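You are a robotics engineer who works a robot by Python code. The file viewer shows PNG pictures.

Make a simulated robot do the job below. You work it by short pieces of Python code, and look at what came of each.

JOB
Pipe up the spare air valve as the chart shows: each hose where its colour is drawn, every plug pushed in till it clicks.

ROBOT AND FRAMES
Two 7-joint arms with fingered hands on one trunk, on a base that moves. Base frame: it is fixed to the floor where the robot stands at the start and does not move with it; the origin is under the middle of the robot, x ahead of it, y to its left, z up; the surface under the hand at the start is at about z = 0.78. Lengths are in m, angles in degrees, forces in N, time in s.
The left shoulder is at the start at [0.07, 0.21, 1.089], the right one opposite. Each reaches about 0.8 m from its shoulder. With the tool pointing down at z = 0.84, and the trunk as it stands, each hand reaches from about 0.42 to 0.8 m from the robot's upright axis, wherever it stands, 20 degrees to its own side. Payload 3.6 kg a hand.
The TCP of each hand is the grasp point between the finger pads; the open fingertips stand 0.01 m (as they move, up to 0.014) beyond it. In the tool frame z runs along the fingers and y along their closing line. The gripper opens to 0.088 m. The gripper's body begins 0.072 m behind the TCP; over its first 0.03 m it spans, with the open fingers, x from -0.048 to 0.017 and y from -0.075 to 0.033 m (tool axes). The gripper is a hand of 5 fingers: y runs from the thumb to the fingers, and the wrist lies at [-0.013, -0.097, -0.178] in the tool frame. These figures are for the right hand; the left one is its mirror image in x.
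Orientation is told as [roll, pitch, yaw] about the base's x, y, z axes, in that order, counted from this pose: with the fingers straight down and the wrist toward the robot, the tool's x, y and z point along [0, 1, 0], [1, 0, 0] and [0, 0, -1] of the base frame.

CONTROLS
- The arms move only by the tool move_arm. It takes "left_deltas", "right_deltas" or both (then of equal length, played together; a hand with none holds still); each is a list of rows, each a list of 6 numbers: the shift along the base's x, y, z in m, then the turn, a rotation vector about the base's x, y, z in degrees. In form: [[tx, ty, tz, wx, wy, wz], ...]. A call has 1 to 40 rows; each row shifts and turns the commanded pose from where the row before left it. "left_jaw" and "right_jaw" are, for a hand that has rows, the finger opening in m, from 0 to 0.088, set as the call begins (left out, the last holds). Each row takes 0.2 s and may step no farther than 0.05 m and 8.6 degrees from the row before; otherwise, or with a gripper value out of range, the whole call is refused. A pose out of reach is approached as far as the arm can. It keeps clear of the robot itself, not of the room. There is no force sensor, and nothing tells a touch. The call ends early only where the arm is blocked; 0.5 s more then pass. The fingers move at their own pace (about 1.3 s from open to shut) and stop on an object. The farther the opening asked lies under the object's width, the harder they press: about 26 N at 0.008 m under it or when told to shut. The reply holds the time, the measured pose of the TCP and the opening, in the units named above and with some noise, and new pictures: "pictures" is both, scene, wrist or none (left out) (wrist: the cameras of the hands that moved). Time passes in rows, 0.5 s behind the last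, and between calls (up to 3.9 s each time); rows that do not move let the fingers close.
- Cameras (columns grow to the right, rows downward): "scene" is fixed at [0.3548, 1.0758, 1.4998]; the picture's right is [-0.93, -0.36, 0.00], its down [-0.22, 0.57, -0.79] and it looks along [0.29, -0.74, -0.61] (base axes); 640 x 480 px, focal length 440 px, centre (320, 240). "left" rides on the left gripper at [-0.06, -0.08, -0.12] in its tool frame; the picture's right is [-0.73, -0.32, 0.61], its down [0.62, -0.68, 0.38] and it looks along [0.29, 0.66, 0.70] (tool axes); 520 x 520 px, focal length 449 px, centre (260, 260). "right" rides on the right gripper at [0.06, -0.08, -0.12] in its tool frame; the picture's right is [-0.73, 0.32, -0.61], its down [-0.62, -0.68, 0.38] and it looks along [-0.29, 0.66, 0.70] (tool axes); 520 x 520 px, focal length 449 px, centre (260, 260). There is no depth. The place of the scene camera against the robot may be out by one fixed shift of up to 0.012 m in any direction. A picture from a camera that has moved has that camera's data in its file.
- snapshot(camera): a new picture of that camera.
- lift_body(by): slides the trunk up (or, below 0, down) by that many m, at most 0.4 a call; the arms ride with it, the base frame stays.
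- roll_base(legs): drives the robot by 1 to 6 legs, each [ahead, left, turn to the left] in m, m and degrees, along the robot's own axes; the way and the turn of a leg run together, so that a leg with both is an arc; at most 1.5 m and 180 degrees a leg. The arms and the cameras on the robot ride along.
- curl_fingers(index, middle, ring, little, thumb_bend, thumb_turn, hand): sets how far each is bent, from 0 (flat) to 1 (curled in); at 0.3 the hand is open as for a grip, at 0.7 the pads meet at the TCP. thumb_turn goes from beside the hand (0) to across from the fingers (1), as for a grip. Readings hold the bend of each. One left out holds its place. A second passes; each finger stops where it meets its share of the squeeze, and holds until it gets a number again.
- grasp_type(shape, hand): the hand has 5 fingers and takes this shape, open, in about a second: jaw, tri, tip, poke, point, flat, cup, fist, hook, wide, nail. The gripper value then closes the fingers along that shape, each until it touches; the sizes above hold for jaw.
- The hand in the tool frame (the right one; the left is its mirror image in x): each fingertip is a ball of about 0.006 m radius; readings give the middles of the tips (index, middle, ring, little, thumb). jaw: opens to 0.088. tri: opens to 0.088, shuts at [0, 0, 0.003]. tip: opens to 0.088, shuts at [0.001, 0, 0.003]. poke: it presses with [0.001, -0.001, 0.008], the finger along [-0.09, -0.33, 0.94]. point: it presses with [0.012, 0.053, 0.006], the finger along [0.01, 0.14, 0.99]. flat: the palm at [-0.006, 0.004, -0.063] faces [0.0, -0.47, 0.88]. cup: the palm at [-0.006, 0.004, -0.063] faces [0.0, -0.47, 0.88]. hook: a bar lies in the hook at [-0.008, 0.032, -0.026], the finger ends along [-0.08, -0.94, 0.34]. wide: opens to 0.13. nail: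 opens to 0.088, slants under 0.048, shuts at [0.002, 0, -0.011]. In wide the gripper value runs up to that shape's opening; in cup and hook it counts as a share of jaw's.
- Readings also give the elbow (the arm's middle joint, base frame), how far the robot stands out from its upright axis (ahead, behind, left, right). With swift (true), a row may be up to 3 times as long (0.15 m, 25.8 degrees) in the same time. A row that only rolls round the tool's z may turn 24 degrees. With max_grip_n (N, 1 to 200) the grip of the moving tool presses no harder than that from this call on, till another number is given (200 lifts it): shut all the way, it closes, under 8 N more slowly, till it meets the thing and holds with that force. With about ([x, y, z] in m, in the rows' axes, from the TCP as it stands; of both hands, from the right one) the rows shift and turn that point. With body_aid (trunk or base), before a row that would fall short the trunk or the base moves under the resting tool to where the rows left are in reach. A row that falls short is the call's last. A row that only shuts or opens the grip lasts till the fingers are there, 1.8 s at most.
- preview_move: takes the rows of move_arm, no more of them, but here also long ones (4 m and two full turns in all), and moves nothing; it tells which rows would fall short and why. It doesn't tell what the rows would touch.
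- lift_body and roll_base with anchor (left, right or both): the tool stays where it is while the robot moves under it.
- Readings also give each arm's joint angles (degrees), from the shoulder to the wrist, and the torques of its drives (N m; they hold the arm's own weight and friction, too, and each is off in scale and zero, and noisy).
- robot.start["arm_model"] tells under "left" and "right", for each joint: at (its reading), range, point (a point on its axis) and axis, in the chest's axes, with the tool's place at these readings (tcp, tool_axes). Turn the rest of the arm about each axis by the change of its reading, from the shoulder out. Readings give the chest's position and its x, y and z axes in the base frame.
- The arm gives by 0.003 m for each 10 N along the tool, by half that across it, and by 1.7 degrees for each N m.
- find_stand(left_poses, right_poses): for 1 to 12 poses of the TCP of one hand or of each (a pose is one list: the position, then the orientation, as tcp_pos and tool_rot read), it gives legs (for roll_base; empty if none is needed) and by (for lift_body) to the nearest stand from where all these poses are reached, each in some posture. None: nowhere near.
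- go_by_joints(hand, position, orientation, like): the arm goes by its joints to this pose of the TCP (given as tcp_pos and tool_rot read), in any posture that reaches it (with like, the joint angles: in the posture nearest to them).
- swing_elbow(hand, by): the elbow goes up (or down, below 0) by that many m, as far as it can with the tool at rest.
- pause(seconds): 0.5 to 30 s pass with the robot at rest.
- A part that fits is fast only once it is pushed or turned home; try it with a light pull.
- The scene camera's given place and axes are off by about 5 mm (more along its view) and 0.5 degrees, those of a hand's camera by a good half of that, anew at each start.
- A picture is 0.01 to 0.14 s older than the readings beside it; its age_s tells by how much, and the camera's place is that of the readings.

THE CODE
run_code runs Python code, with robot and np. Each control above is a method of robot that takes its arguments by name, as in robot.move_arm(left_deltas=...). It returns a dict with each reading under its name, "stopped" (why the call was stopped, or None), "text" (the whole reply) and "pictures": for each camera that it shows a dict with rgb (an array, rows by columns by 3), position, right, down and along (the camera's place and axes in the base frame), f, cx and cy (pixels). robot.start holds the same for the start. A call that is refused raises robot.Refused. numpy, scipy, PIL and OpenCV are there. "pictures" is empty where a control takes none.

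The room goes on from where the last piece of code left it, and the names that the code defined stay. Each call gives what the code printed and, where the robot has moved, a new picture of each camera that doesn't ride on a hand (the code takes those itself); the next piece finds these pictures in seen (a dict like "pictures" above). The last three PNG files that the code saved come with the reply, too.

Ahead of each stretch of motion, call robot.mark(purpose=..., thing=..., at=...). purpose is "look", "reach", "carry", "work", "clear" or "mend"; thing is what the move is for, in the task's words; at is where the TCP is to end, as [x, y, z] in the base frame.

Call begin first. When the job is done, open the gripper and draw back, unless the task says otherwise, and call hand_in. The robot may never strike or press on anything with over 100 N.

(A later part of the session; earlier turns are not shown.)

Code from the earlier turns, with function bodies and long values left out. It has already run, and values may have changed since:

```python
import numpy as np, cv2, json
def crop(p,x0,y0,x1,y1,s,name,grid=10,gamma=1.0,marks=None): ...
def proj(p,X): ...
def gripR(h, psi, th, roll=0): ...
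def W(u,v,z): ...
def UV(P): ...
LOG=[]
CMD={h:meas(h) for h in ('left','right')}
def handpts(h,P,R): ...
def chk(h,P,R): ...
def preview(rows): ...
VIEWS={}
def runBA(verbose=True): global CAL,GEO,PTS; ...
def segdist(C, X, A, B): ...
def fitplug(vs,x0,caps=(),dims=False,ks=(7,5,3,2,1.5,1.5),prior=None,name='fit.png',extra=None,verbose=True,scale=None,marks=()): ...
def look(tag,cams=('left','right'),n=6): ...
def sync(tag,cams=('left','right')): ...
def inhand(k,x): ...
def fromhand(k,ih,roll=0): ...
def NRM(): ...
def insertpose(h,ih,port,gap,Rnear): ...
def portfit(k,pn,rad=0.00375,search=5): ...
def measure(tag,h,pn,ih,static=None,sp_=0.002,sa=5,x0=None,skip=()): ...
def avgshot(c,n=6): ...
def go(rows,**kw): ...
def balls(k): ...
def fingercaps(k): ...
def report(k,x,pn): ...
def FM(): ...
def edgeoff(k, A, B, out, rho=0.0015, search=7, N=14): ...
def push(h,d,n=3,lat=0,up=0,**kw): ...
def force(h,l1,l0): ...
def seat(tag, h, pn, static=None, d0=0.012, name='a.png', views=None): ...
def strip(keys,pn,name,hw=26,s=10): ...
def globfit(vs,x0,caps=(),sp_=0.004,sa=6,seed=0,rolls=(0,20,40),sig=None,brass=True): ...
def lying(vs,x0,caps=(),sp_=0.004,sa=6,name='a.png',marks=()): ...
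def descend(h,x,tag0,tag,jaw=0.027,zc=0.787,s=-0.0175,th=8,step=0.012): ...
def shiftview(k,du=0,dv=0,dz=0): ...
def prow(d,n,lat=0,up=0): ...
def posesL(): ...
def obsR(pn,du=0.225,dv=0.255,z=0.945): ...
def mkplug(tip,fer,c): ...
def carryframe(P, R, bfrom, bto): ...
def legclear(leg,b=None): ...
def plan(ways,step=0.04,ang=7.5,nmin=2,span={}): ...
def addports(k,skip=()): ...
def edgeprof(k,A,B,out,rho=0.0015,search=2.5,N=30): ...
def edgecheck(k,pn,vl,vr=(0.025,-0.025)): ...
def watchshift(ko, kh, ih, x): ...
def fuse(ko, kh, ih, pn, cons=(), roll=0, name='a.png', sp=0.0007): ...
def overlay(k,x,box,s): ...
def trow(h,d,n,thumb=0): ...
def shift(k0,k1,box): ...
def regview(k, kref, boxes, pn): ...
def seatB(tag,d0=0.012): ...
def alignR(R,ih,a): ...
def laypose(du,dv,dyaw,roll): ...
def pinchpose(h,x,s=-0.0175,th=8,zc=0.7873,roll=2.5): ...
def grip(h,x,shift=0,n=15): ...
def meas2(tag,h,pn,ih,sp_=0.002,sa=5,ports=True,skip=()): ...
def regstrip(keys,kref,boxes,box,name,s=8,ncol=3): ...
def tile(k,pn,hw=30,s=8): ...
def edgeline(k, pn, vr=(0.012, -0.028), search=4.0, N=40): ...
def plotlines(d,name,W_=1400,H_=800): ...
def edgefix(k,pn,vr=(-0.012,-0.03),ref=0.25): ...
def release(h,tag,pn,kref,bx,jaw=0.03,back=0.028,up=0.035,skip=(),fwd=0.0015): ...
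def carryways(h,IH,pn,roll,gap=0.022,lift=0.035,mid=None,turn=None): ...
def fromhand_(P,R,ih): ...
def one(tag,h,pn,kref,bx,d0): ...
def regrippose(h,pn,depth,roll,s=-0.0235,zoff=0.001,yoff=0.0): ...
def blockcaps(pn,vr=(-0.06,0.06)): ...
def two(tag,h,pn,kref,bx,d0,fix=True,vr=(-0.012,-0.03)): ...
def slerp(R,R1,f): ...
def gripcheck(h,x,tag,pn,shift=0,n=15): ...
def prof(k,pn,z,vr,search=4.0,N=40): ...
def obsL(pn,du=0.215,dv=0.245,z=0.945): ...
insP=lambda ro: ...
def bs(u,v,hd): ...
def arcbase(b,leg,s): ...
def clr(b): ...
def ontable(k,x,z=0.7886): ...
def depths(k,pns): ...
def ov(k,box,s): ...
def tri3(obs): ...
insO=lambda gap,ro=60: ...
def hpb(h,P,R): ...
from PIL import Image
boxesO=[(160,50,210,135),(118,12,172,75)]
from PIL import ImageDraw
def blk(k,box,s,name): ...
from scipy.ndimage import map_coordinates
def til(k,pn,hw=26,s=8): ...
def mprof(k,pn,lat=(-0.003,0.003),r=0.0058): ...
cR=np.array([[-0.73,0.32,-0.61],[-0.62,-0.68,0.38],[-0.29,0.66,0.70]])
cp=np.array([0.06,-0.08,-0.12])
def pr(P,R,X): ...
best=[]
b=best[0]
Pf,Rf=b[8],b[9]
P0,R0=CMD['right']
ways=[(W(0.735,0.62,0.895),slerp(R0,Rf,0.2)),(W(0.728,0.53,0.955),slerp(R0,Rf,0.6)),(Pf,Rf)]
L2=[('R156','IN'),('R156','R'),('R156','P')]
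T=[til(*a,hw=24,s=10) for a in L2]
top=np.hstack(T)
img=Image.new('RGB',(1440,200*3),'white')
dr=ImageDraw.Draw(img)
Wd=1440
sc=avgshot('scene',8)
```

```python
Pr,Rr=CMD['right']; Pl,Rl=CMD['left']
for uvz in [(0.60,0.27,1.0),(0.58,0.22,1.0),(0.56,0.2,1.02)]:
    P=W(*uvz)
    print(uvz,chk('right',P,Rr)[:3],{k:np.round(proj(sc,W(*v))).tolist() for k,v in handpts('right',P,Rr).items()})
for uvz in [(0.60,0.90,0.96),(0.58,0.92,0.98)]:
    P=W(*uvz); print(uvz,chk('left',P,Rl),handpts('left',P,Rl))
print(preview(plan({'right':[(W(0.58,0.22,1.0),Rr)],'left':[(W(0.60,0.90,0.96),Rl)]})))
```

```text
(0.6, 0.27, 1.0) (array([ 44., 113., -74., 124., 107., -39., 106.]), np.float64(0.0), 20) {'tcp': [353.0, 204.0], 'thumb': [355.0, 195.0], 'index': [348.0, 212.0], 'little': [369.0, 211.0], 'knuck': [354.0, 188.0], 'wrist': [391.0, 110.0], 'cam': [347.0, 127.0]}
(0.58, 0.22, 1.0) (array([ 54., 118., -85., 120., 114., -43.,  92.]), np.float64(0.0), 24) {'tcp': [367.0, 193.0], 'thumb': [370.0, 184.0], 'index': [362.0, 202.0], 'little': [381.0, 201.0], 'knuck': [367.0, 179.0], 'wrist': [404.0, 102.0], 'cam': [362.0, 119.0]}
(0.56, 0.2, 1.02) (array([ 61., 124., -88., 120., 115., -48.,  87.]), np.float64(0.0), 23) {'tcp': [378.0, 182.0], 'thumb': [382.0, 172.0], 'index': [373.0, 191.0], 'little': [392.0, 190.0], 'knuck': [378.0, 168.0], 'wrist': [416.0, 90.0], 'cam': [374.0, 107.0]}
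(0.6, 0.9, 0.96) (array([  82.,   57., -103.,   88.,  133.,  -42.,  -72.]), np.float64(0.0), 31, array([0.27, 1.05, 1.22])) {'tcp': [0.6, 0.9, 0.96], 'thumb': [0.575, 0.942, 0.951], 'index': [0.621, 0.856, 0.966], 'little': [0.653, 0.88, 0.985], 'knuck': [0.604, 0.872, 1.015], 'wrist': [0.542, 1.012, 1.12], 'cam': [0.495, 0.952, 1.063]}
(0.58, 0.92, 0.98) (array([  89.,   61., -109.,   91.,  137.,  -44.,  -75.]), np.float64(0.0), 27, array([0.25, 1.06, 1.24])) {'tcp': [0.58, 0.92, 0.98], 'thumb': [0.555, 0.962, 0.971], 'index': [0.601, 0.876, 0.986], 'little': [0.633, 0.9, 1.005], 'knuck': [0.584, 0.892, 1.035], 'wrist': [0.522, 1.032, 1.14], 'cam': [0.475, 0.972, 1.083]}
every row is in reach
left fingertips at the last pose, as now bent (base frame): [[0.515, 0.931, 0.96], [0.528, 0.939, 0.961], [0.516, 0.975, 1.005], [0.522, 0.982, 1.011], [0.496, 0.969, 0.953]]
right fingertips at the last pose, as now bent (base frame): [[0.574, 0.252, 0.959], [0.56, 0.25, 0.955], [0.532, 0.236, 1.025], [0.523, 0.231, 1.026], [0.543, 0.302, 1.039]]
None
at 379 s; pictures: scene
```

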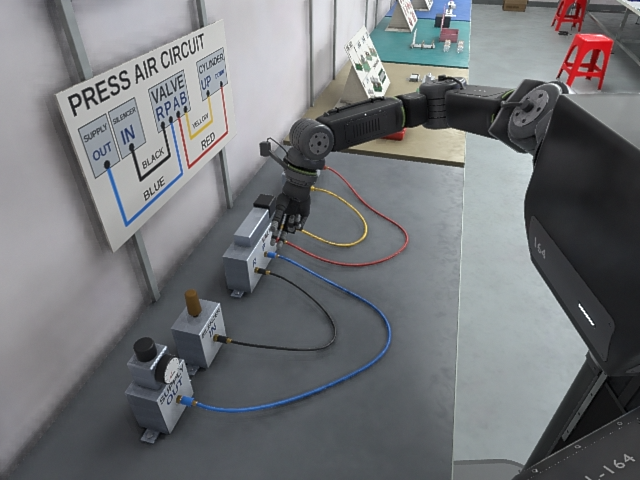

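```python
Pl2=W(0.63,0.86,0.95); Pr2=W(0.59,0.24,1.0)
print(UV(LOG[-1]['left_elbow']), UV(chk('left',Pl2,Rl)[3]))
robot.mark(purpose='clear',thing='piped-up air valve',at=[float(a) for a in Pr2])
r=go(plan({'right':[(Pr2,Rr)],'left':[(Pl2,Rl)]},step=0.03),left_jaw=0.088,right_jaw=0.088)
robot.pause(seconds=1.5) if False else None
sc=avgshot('scene',10)
look('157',n=4)
s7=VIEWS['S7']['p']
def cr(p,box,s): return np.array(Image.fromarray(np.clip(p['rgb'],0,255).astype('uint8')).crop(box).resize(((box[2]-box[0])*s,(box[3]-box[1])*s),Image.BICUBIC))
box=(245,150,345,285)
Image.fromarray(np.hstack([cr(s7,box,8),cr(sc,box,8)])).save('a.png')
Image.fromarray(cr(sc,(40,10,440,460),3)).save('b.png')
```

```text
[0.3986 0.9505 1.1703] [0.41   1.0048 1.21  ]
right t 381.6 tcp [0.5618 0.2965 0.999 ] err mm [-2.   0.1 -1. ] deg [-0.02  0.05 -0.32] q [33.6, 118.6, -71.3, 121.8, 120.7, -33.0, 91.0] gap 0.0876
left t 381.6 tcp [0.543  0.9148 0.9501] err mm [-0.1 -2.6  0.1] deg [ 0.16  0.1  -0.04] q [99.2, 43.2, -131.6, 86.8, -18.0, 30.0, 92.0] gap 0.0875
at 382 s; pictures: scene, a.png, b.png
```

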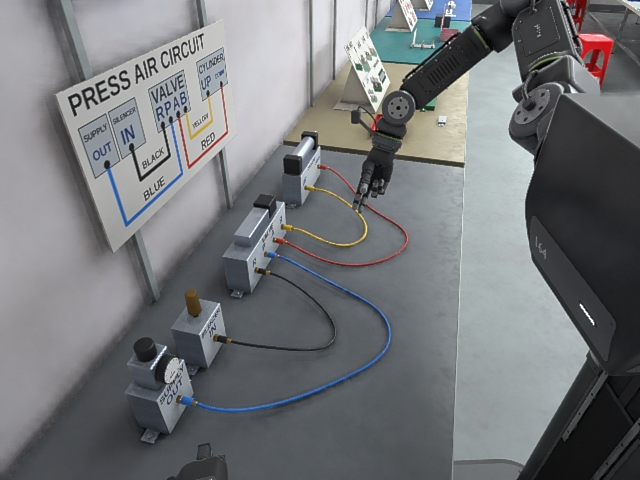

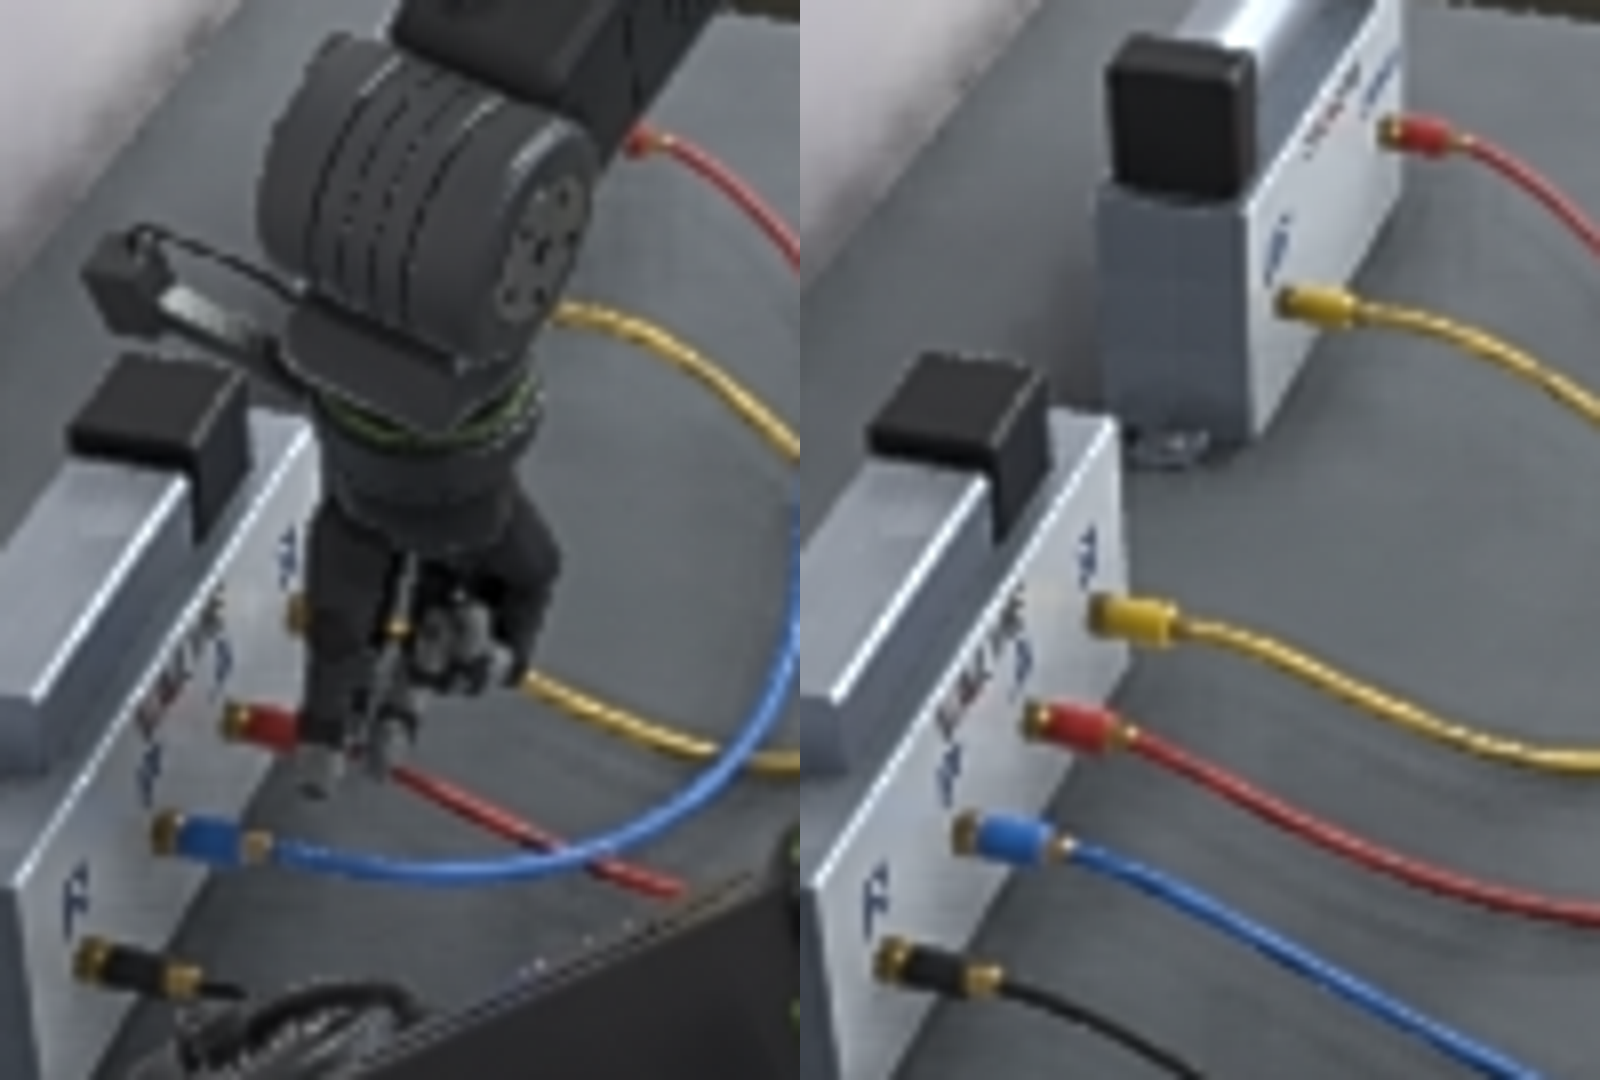

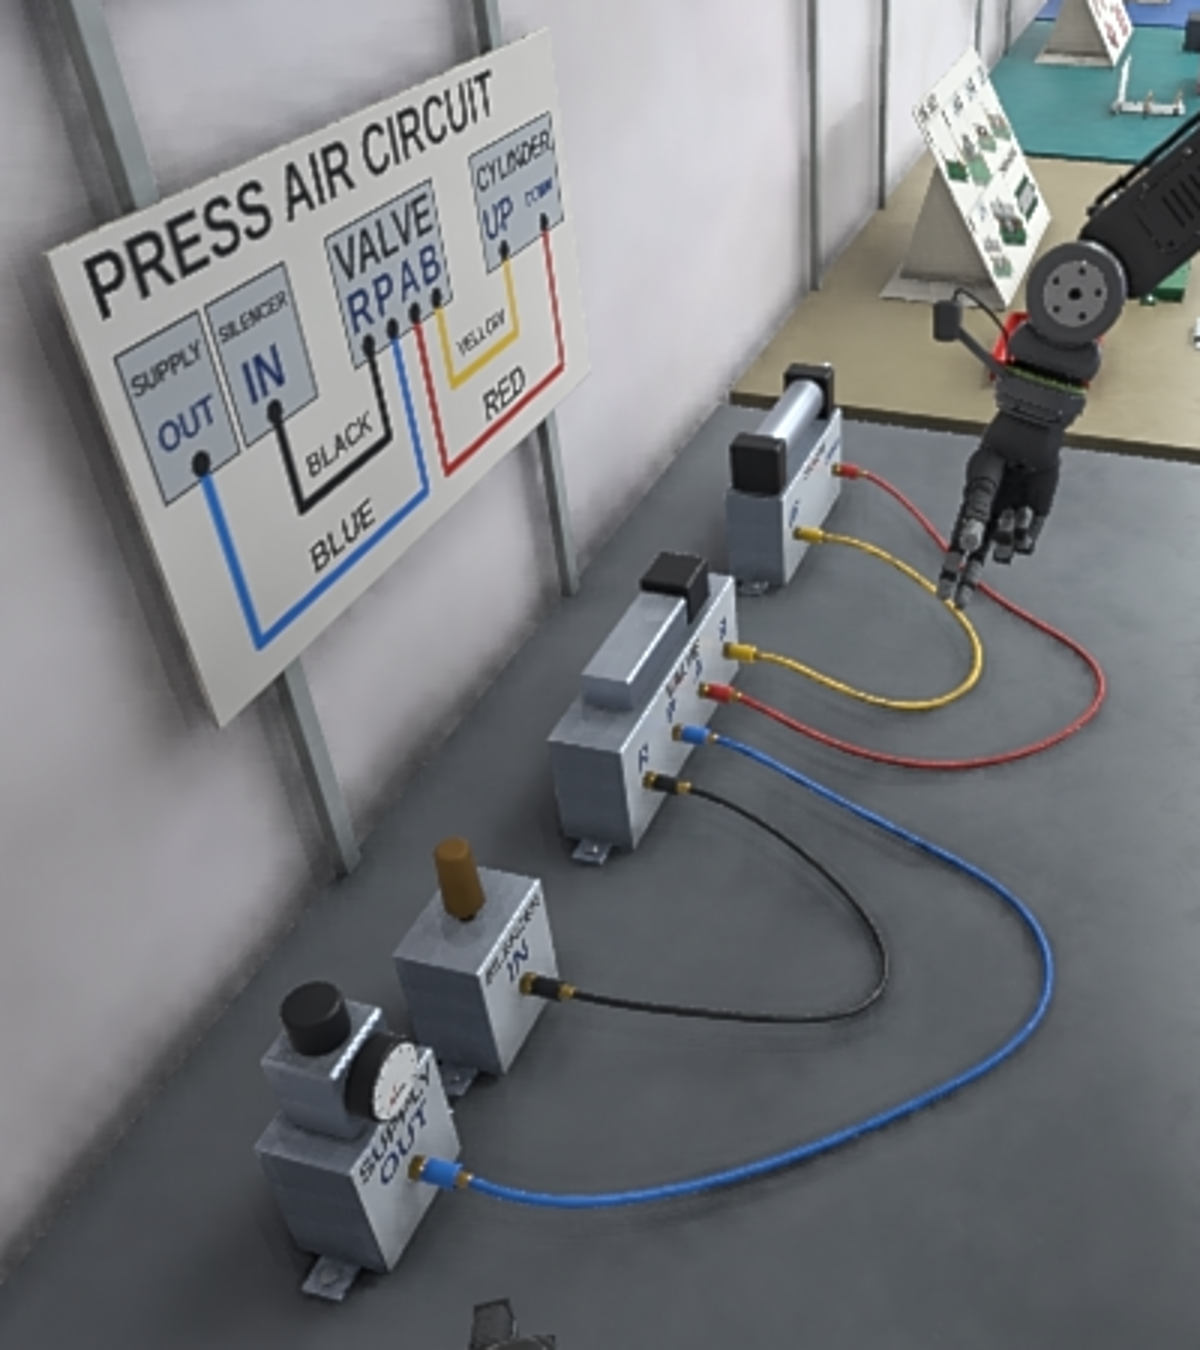

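```python
from scipy.ndimage import shift as nshift, gaussian_filter
from scipy.optimize import least_squares
def reg(pa,pb,box):
    A=pa['rgb'].astype(float);B=pb['rgb'].astype(float)
    yy,xx=np.mgrid[box[1]:box[3],box[0]:box[2]]
    def f(q):
        return np.concatenate([(map_coordinates(B[...,j],[yy+q[1],xx+q[0]],order=3)*q[2]+q[3]-A[yy,xx,j]).ravel() for j in range(3)])
    s=least_squares(f,[0,0,1,0]); return s.x[:2].round(2),np.sqrt(np.mean(s.fun**2)).round(1)
rowsI=[]
for nm in ('S6','S7'):
    p=VIEWS[nm]['p']
    for pn in ('R','A','B','UP','DOWN'):
        u,v=np.round(proj(sc,PTS[pn])).astype(int)
        print(nm,pn,reg(p,sc,(u-2,v-3,u+6,v+4)))
    print(nm,'block',reg(p,sc,(224,255,256,290)))
for p in (VIEWS['S6']['p'],VIEWS['S7']['p'],sc):
    t=[]
    for pn in ('A','B','UP','DOWN'):
        u,v=np.round(proj(sc,PTS[pn])).astype(int)
        t.append(cr(p,(u-7,v-7,u+17,v+8),16))
    rowsI.append(np.hstack(t))
Image.fromarray(np.vstack(rowsI)).save('a.png')
Image.fromarray(np.hstack([np.clip(VIEWS[k]['p']['rgb'],0,255).astype('uint8') for k in ('L157','R157')])).resize((1560,780),Image.BICUBIC).save('b.png')
```

```text
S6 R (array([0.02, 0.04]), np.float64(3.6))
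S6 A (array([0.02, 0.01]), np.float64(4.4))
S6 B (array([ 0.11, -0.1 ]), np.float64(10.0))
S6 UP (array([-0.05,  0.17]), np.float64(6.6))
S6 DOWN (array([-0.02, -0.  ]), np.float64(22.2))
S6 block (array([ 0.03, -0.02]), np.float64(3.4))
S7 R (array([0.01, 0.04]), np.float64(2.4))
S7 A (array([0.09, 0.05]), np.float64(8.4))
S7 B (array([-2.63,  2.61]), np.float64(33.8))
S7 UP (array([-1.5 , -3.37]), np.float64(8.9))
S7 DOWN (array([ 4.09, -7.97]), np.float64(13.2))
S7 block (array([ 0.03, -0.03]), np.float64(5.4))
at 382 s; pictures: a.png, b.png
```

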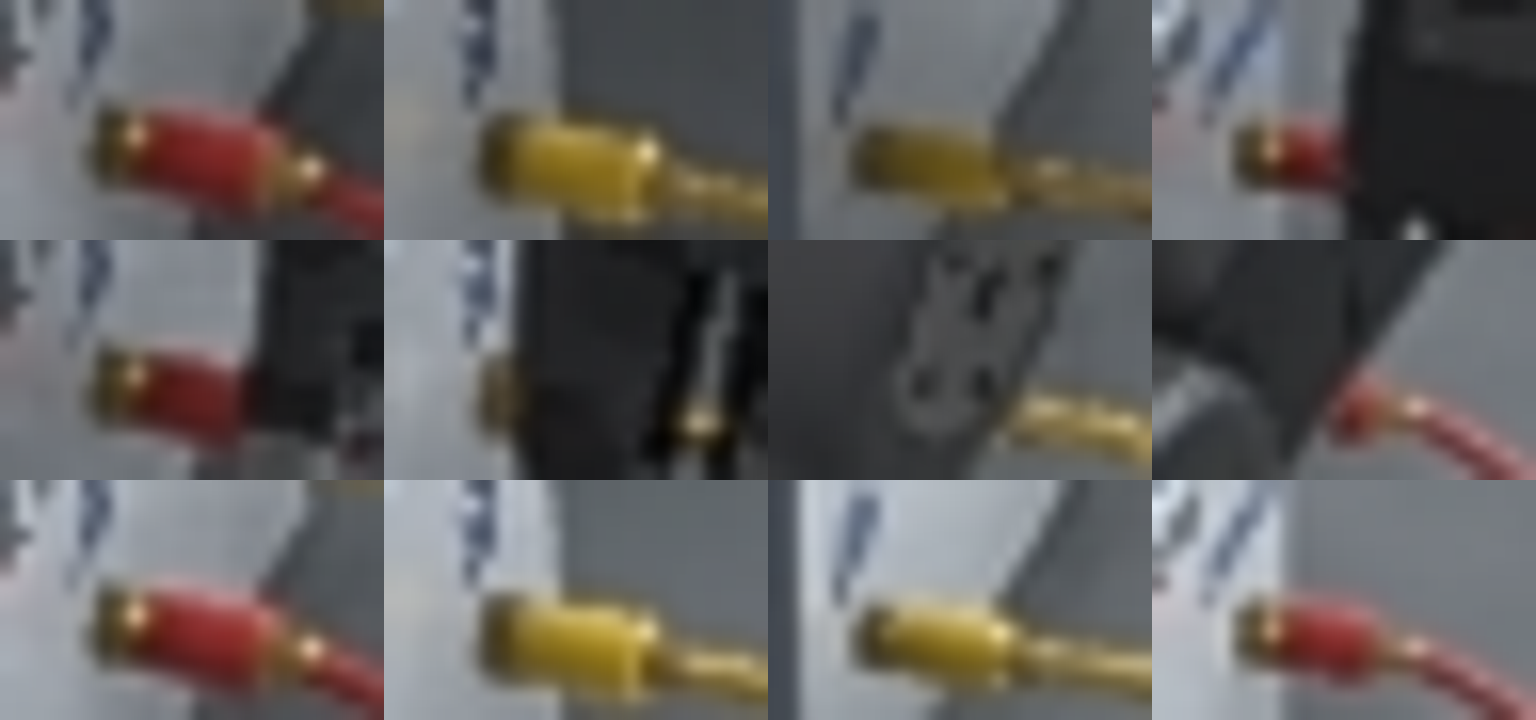

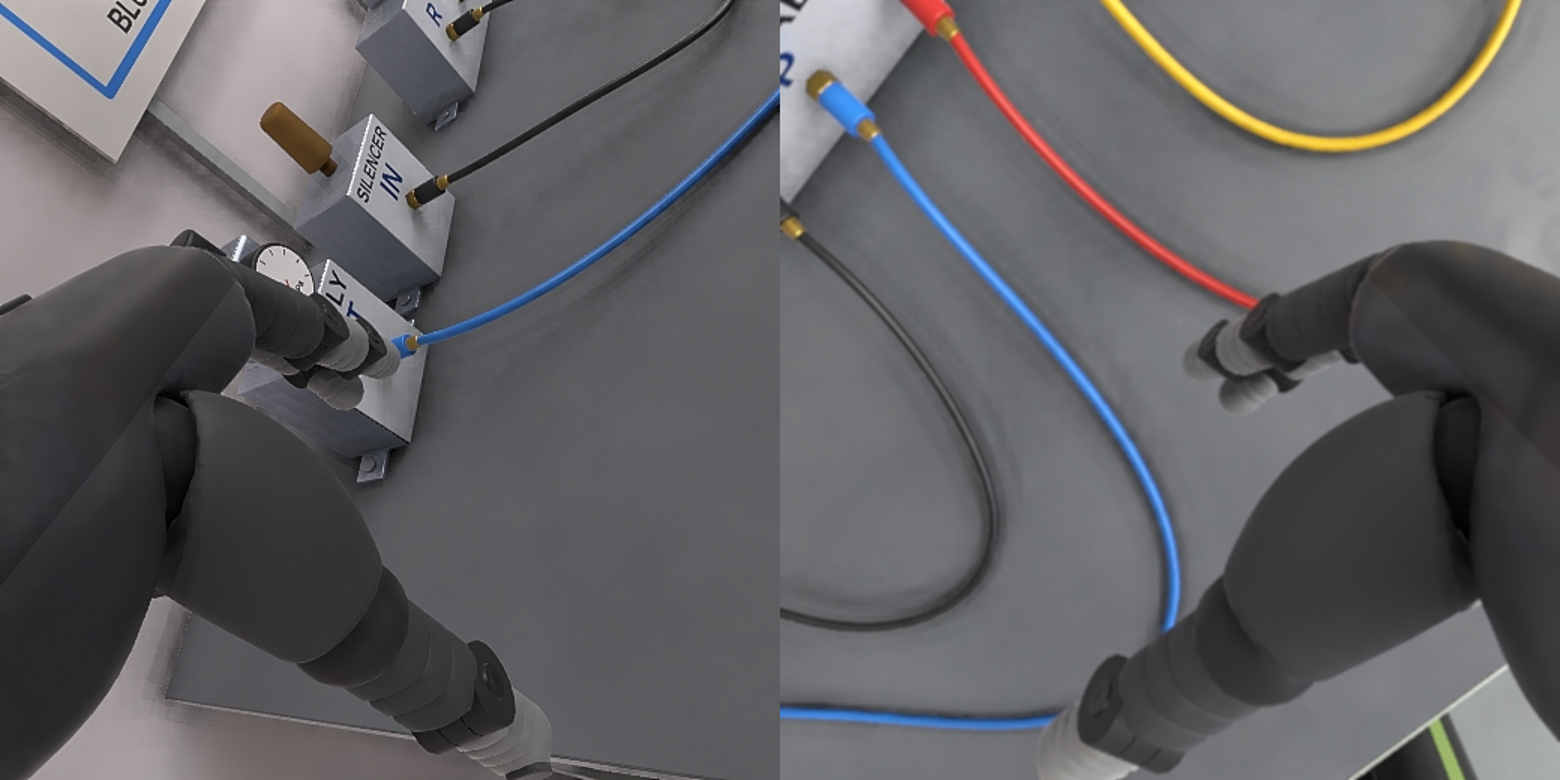

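Request:
hand_in()

```text
Handed in.
```

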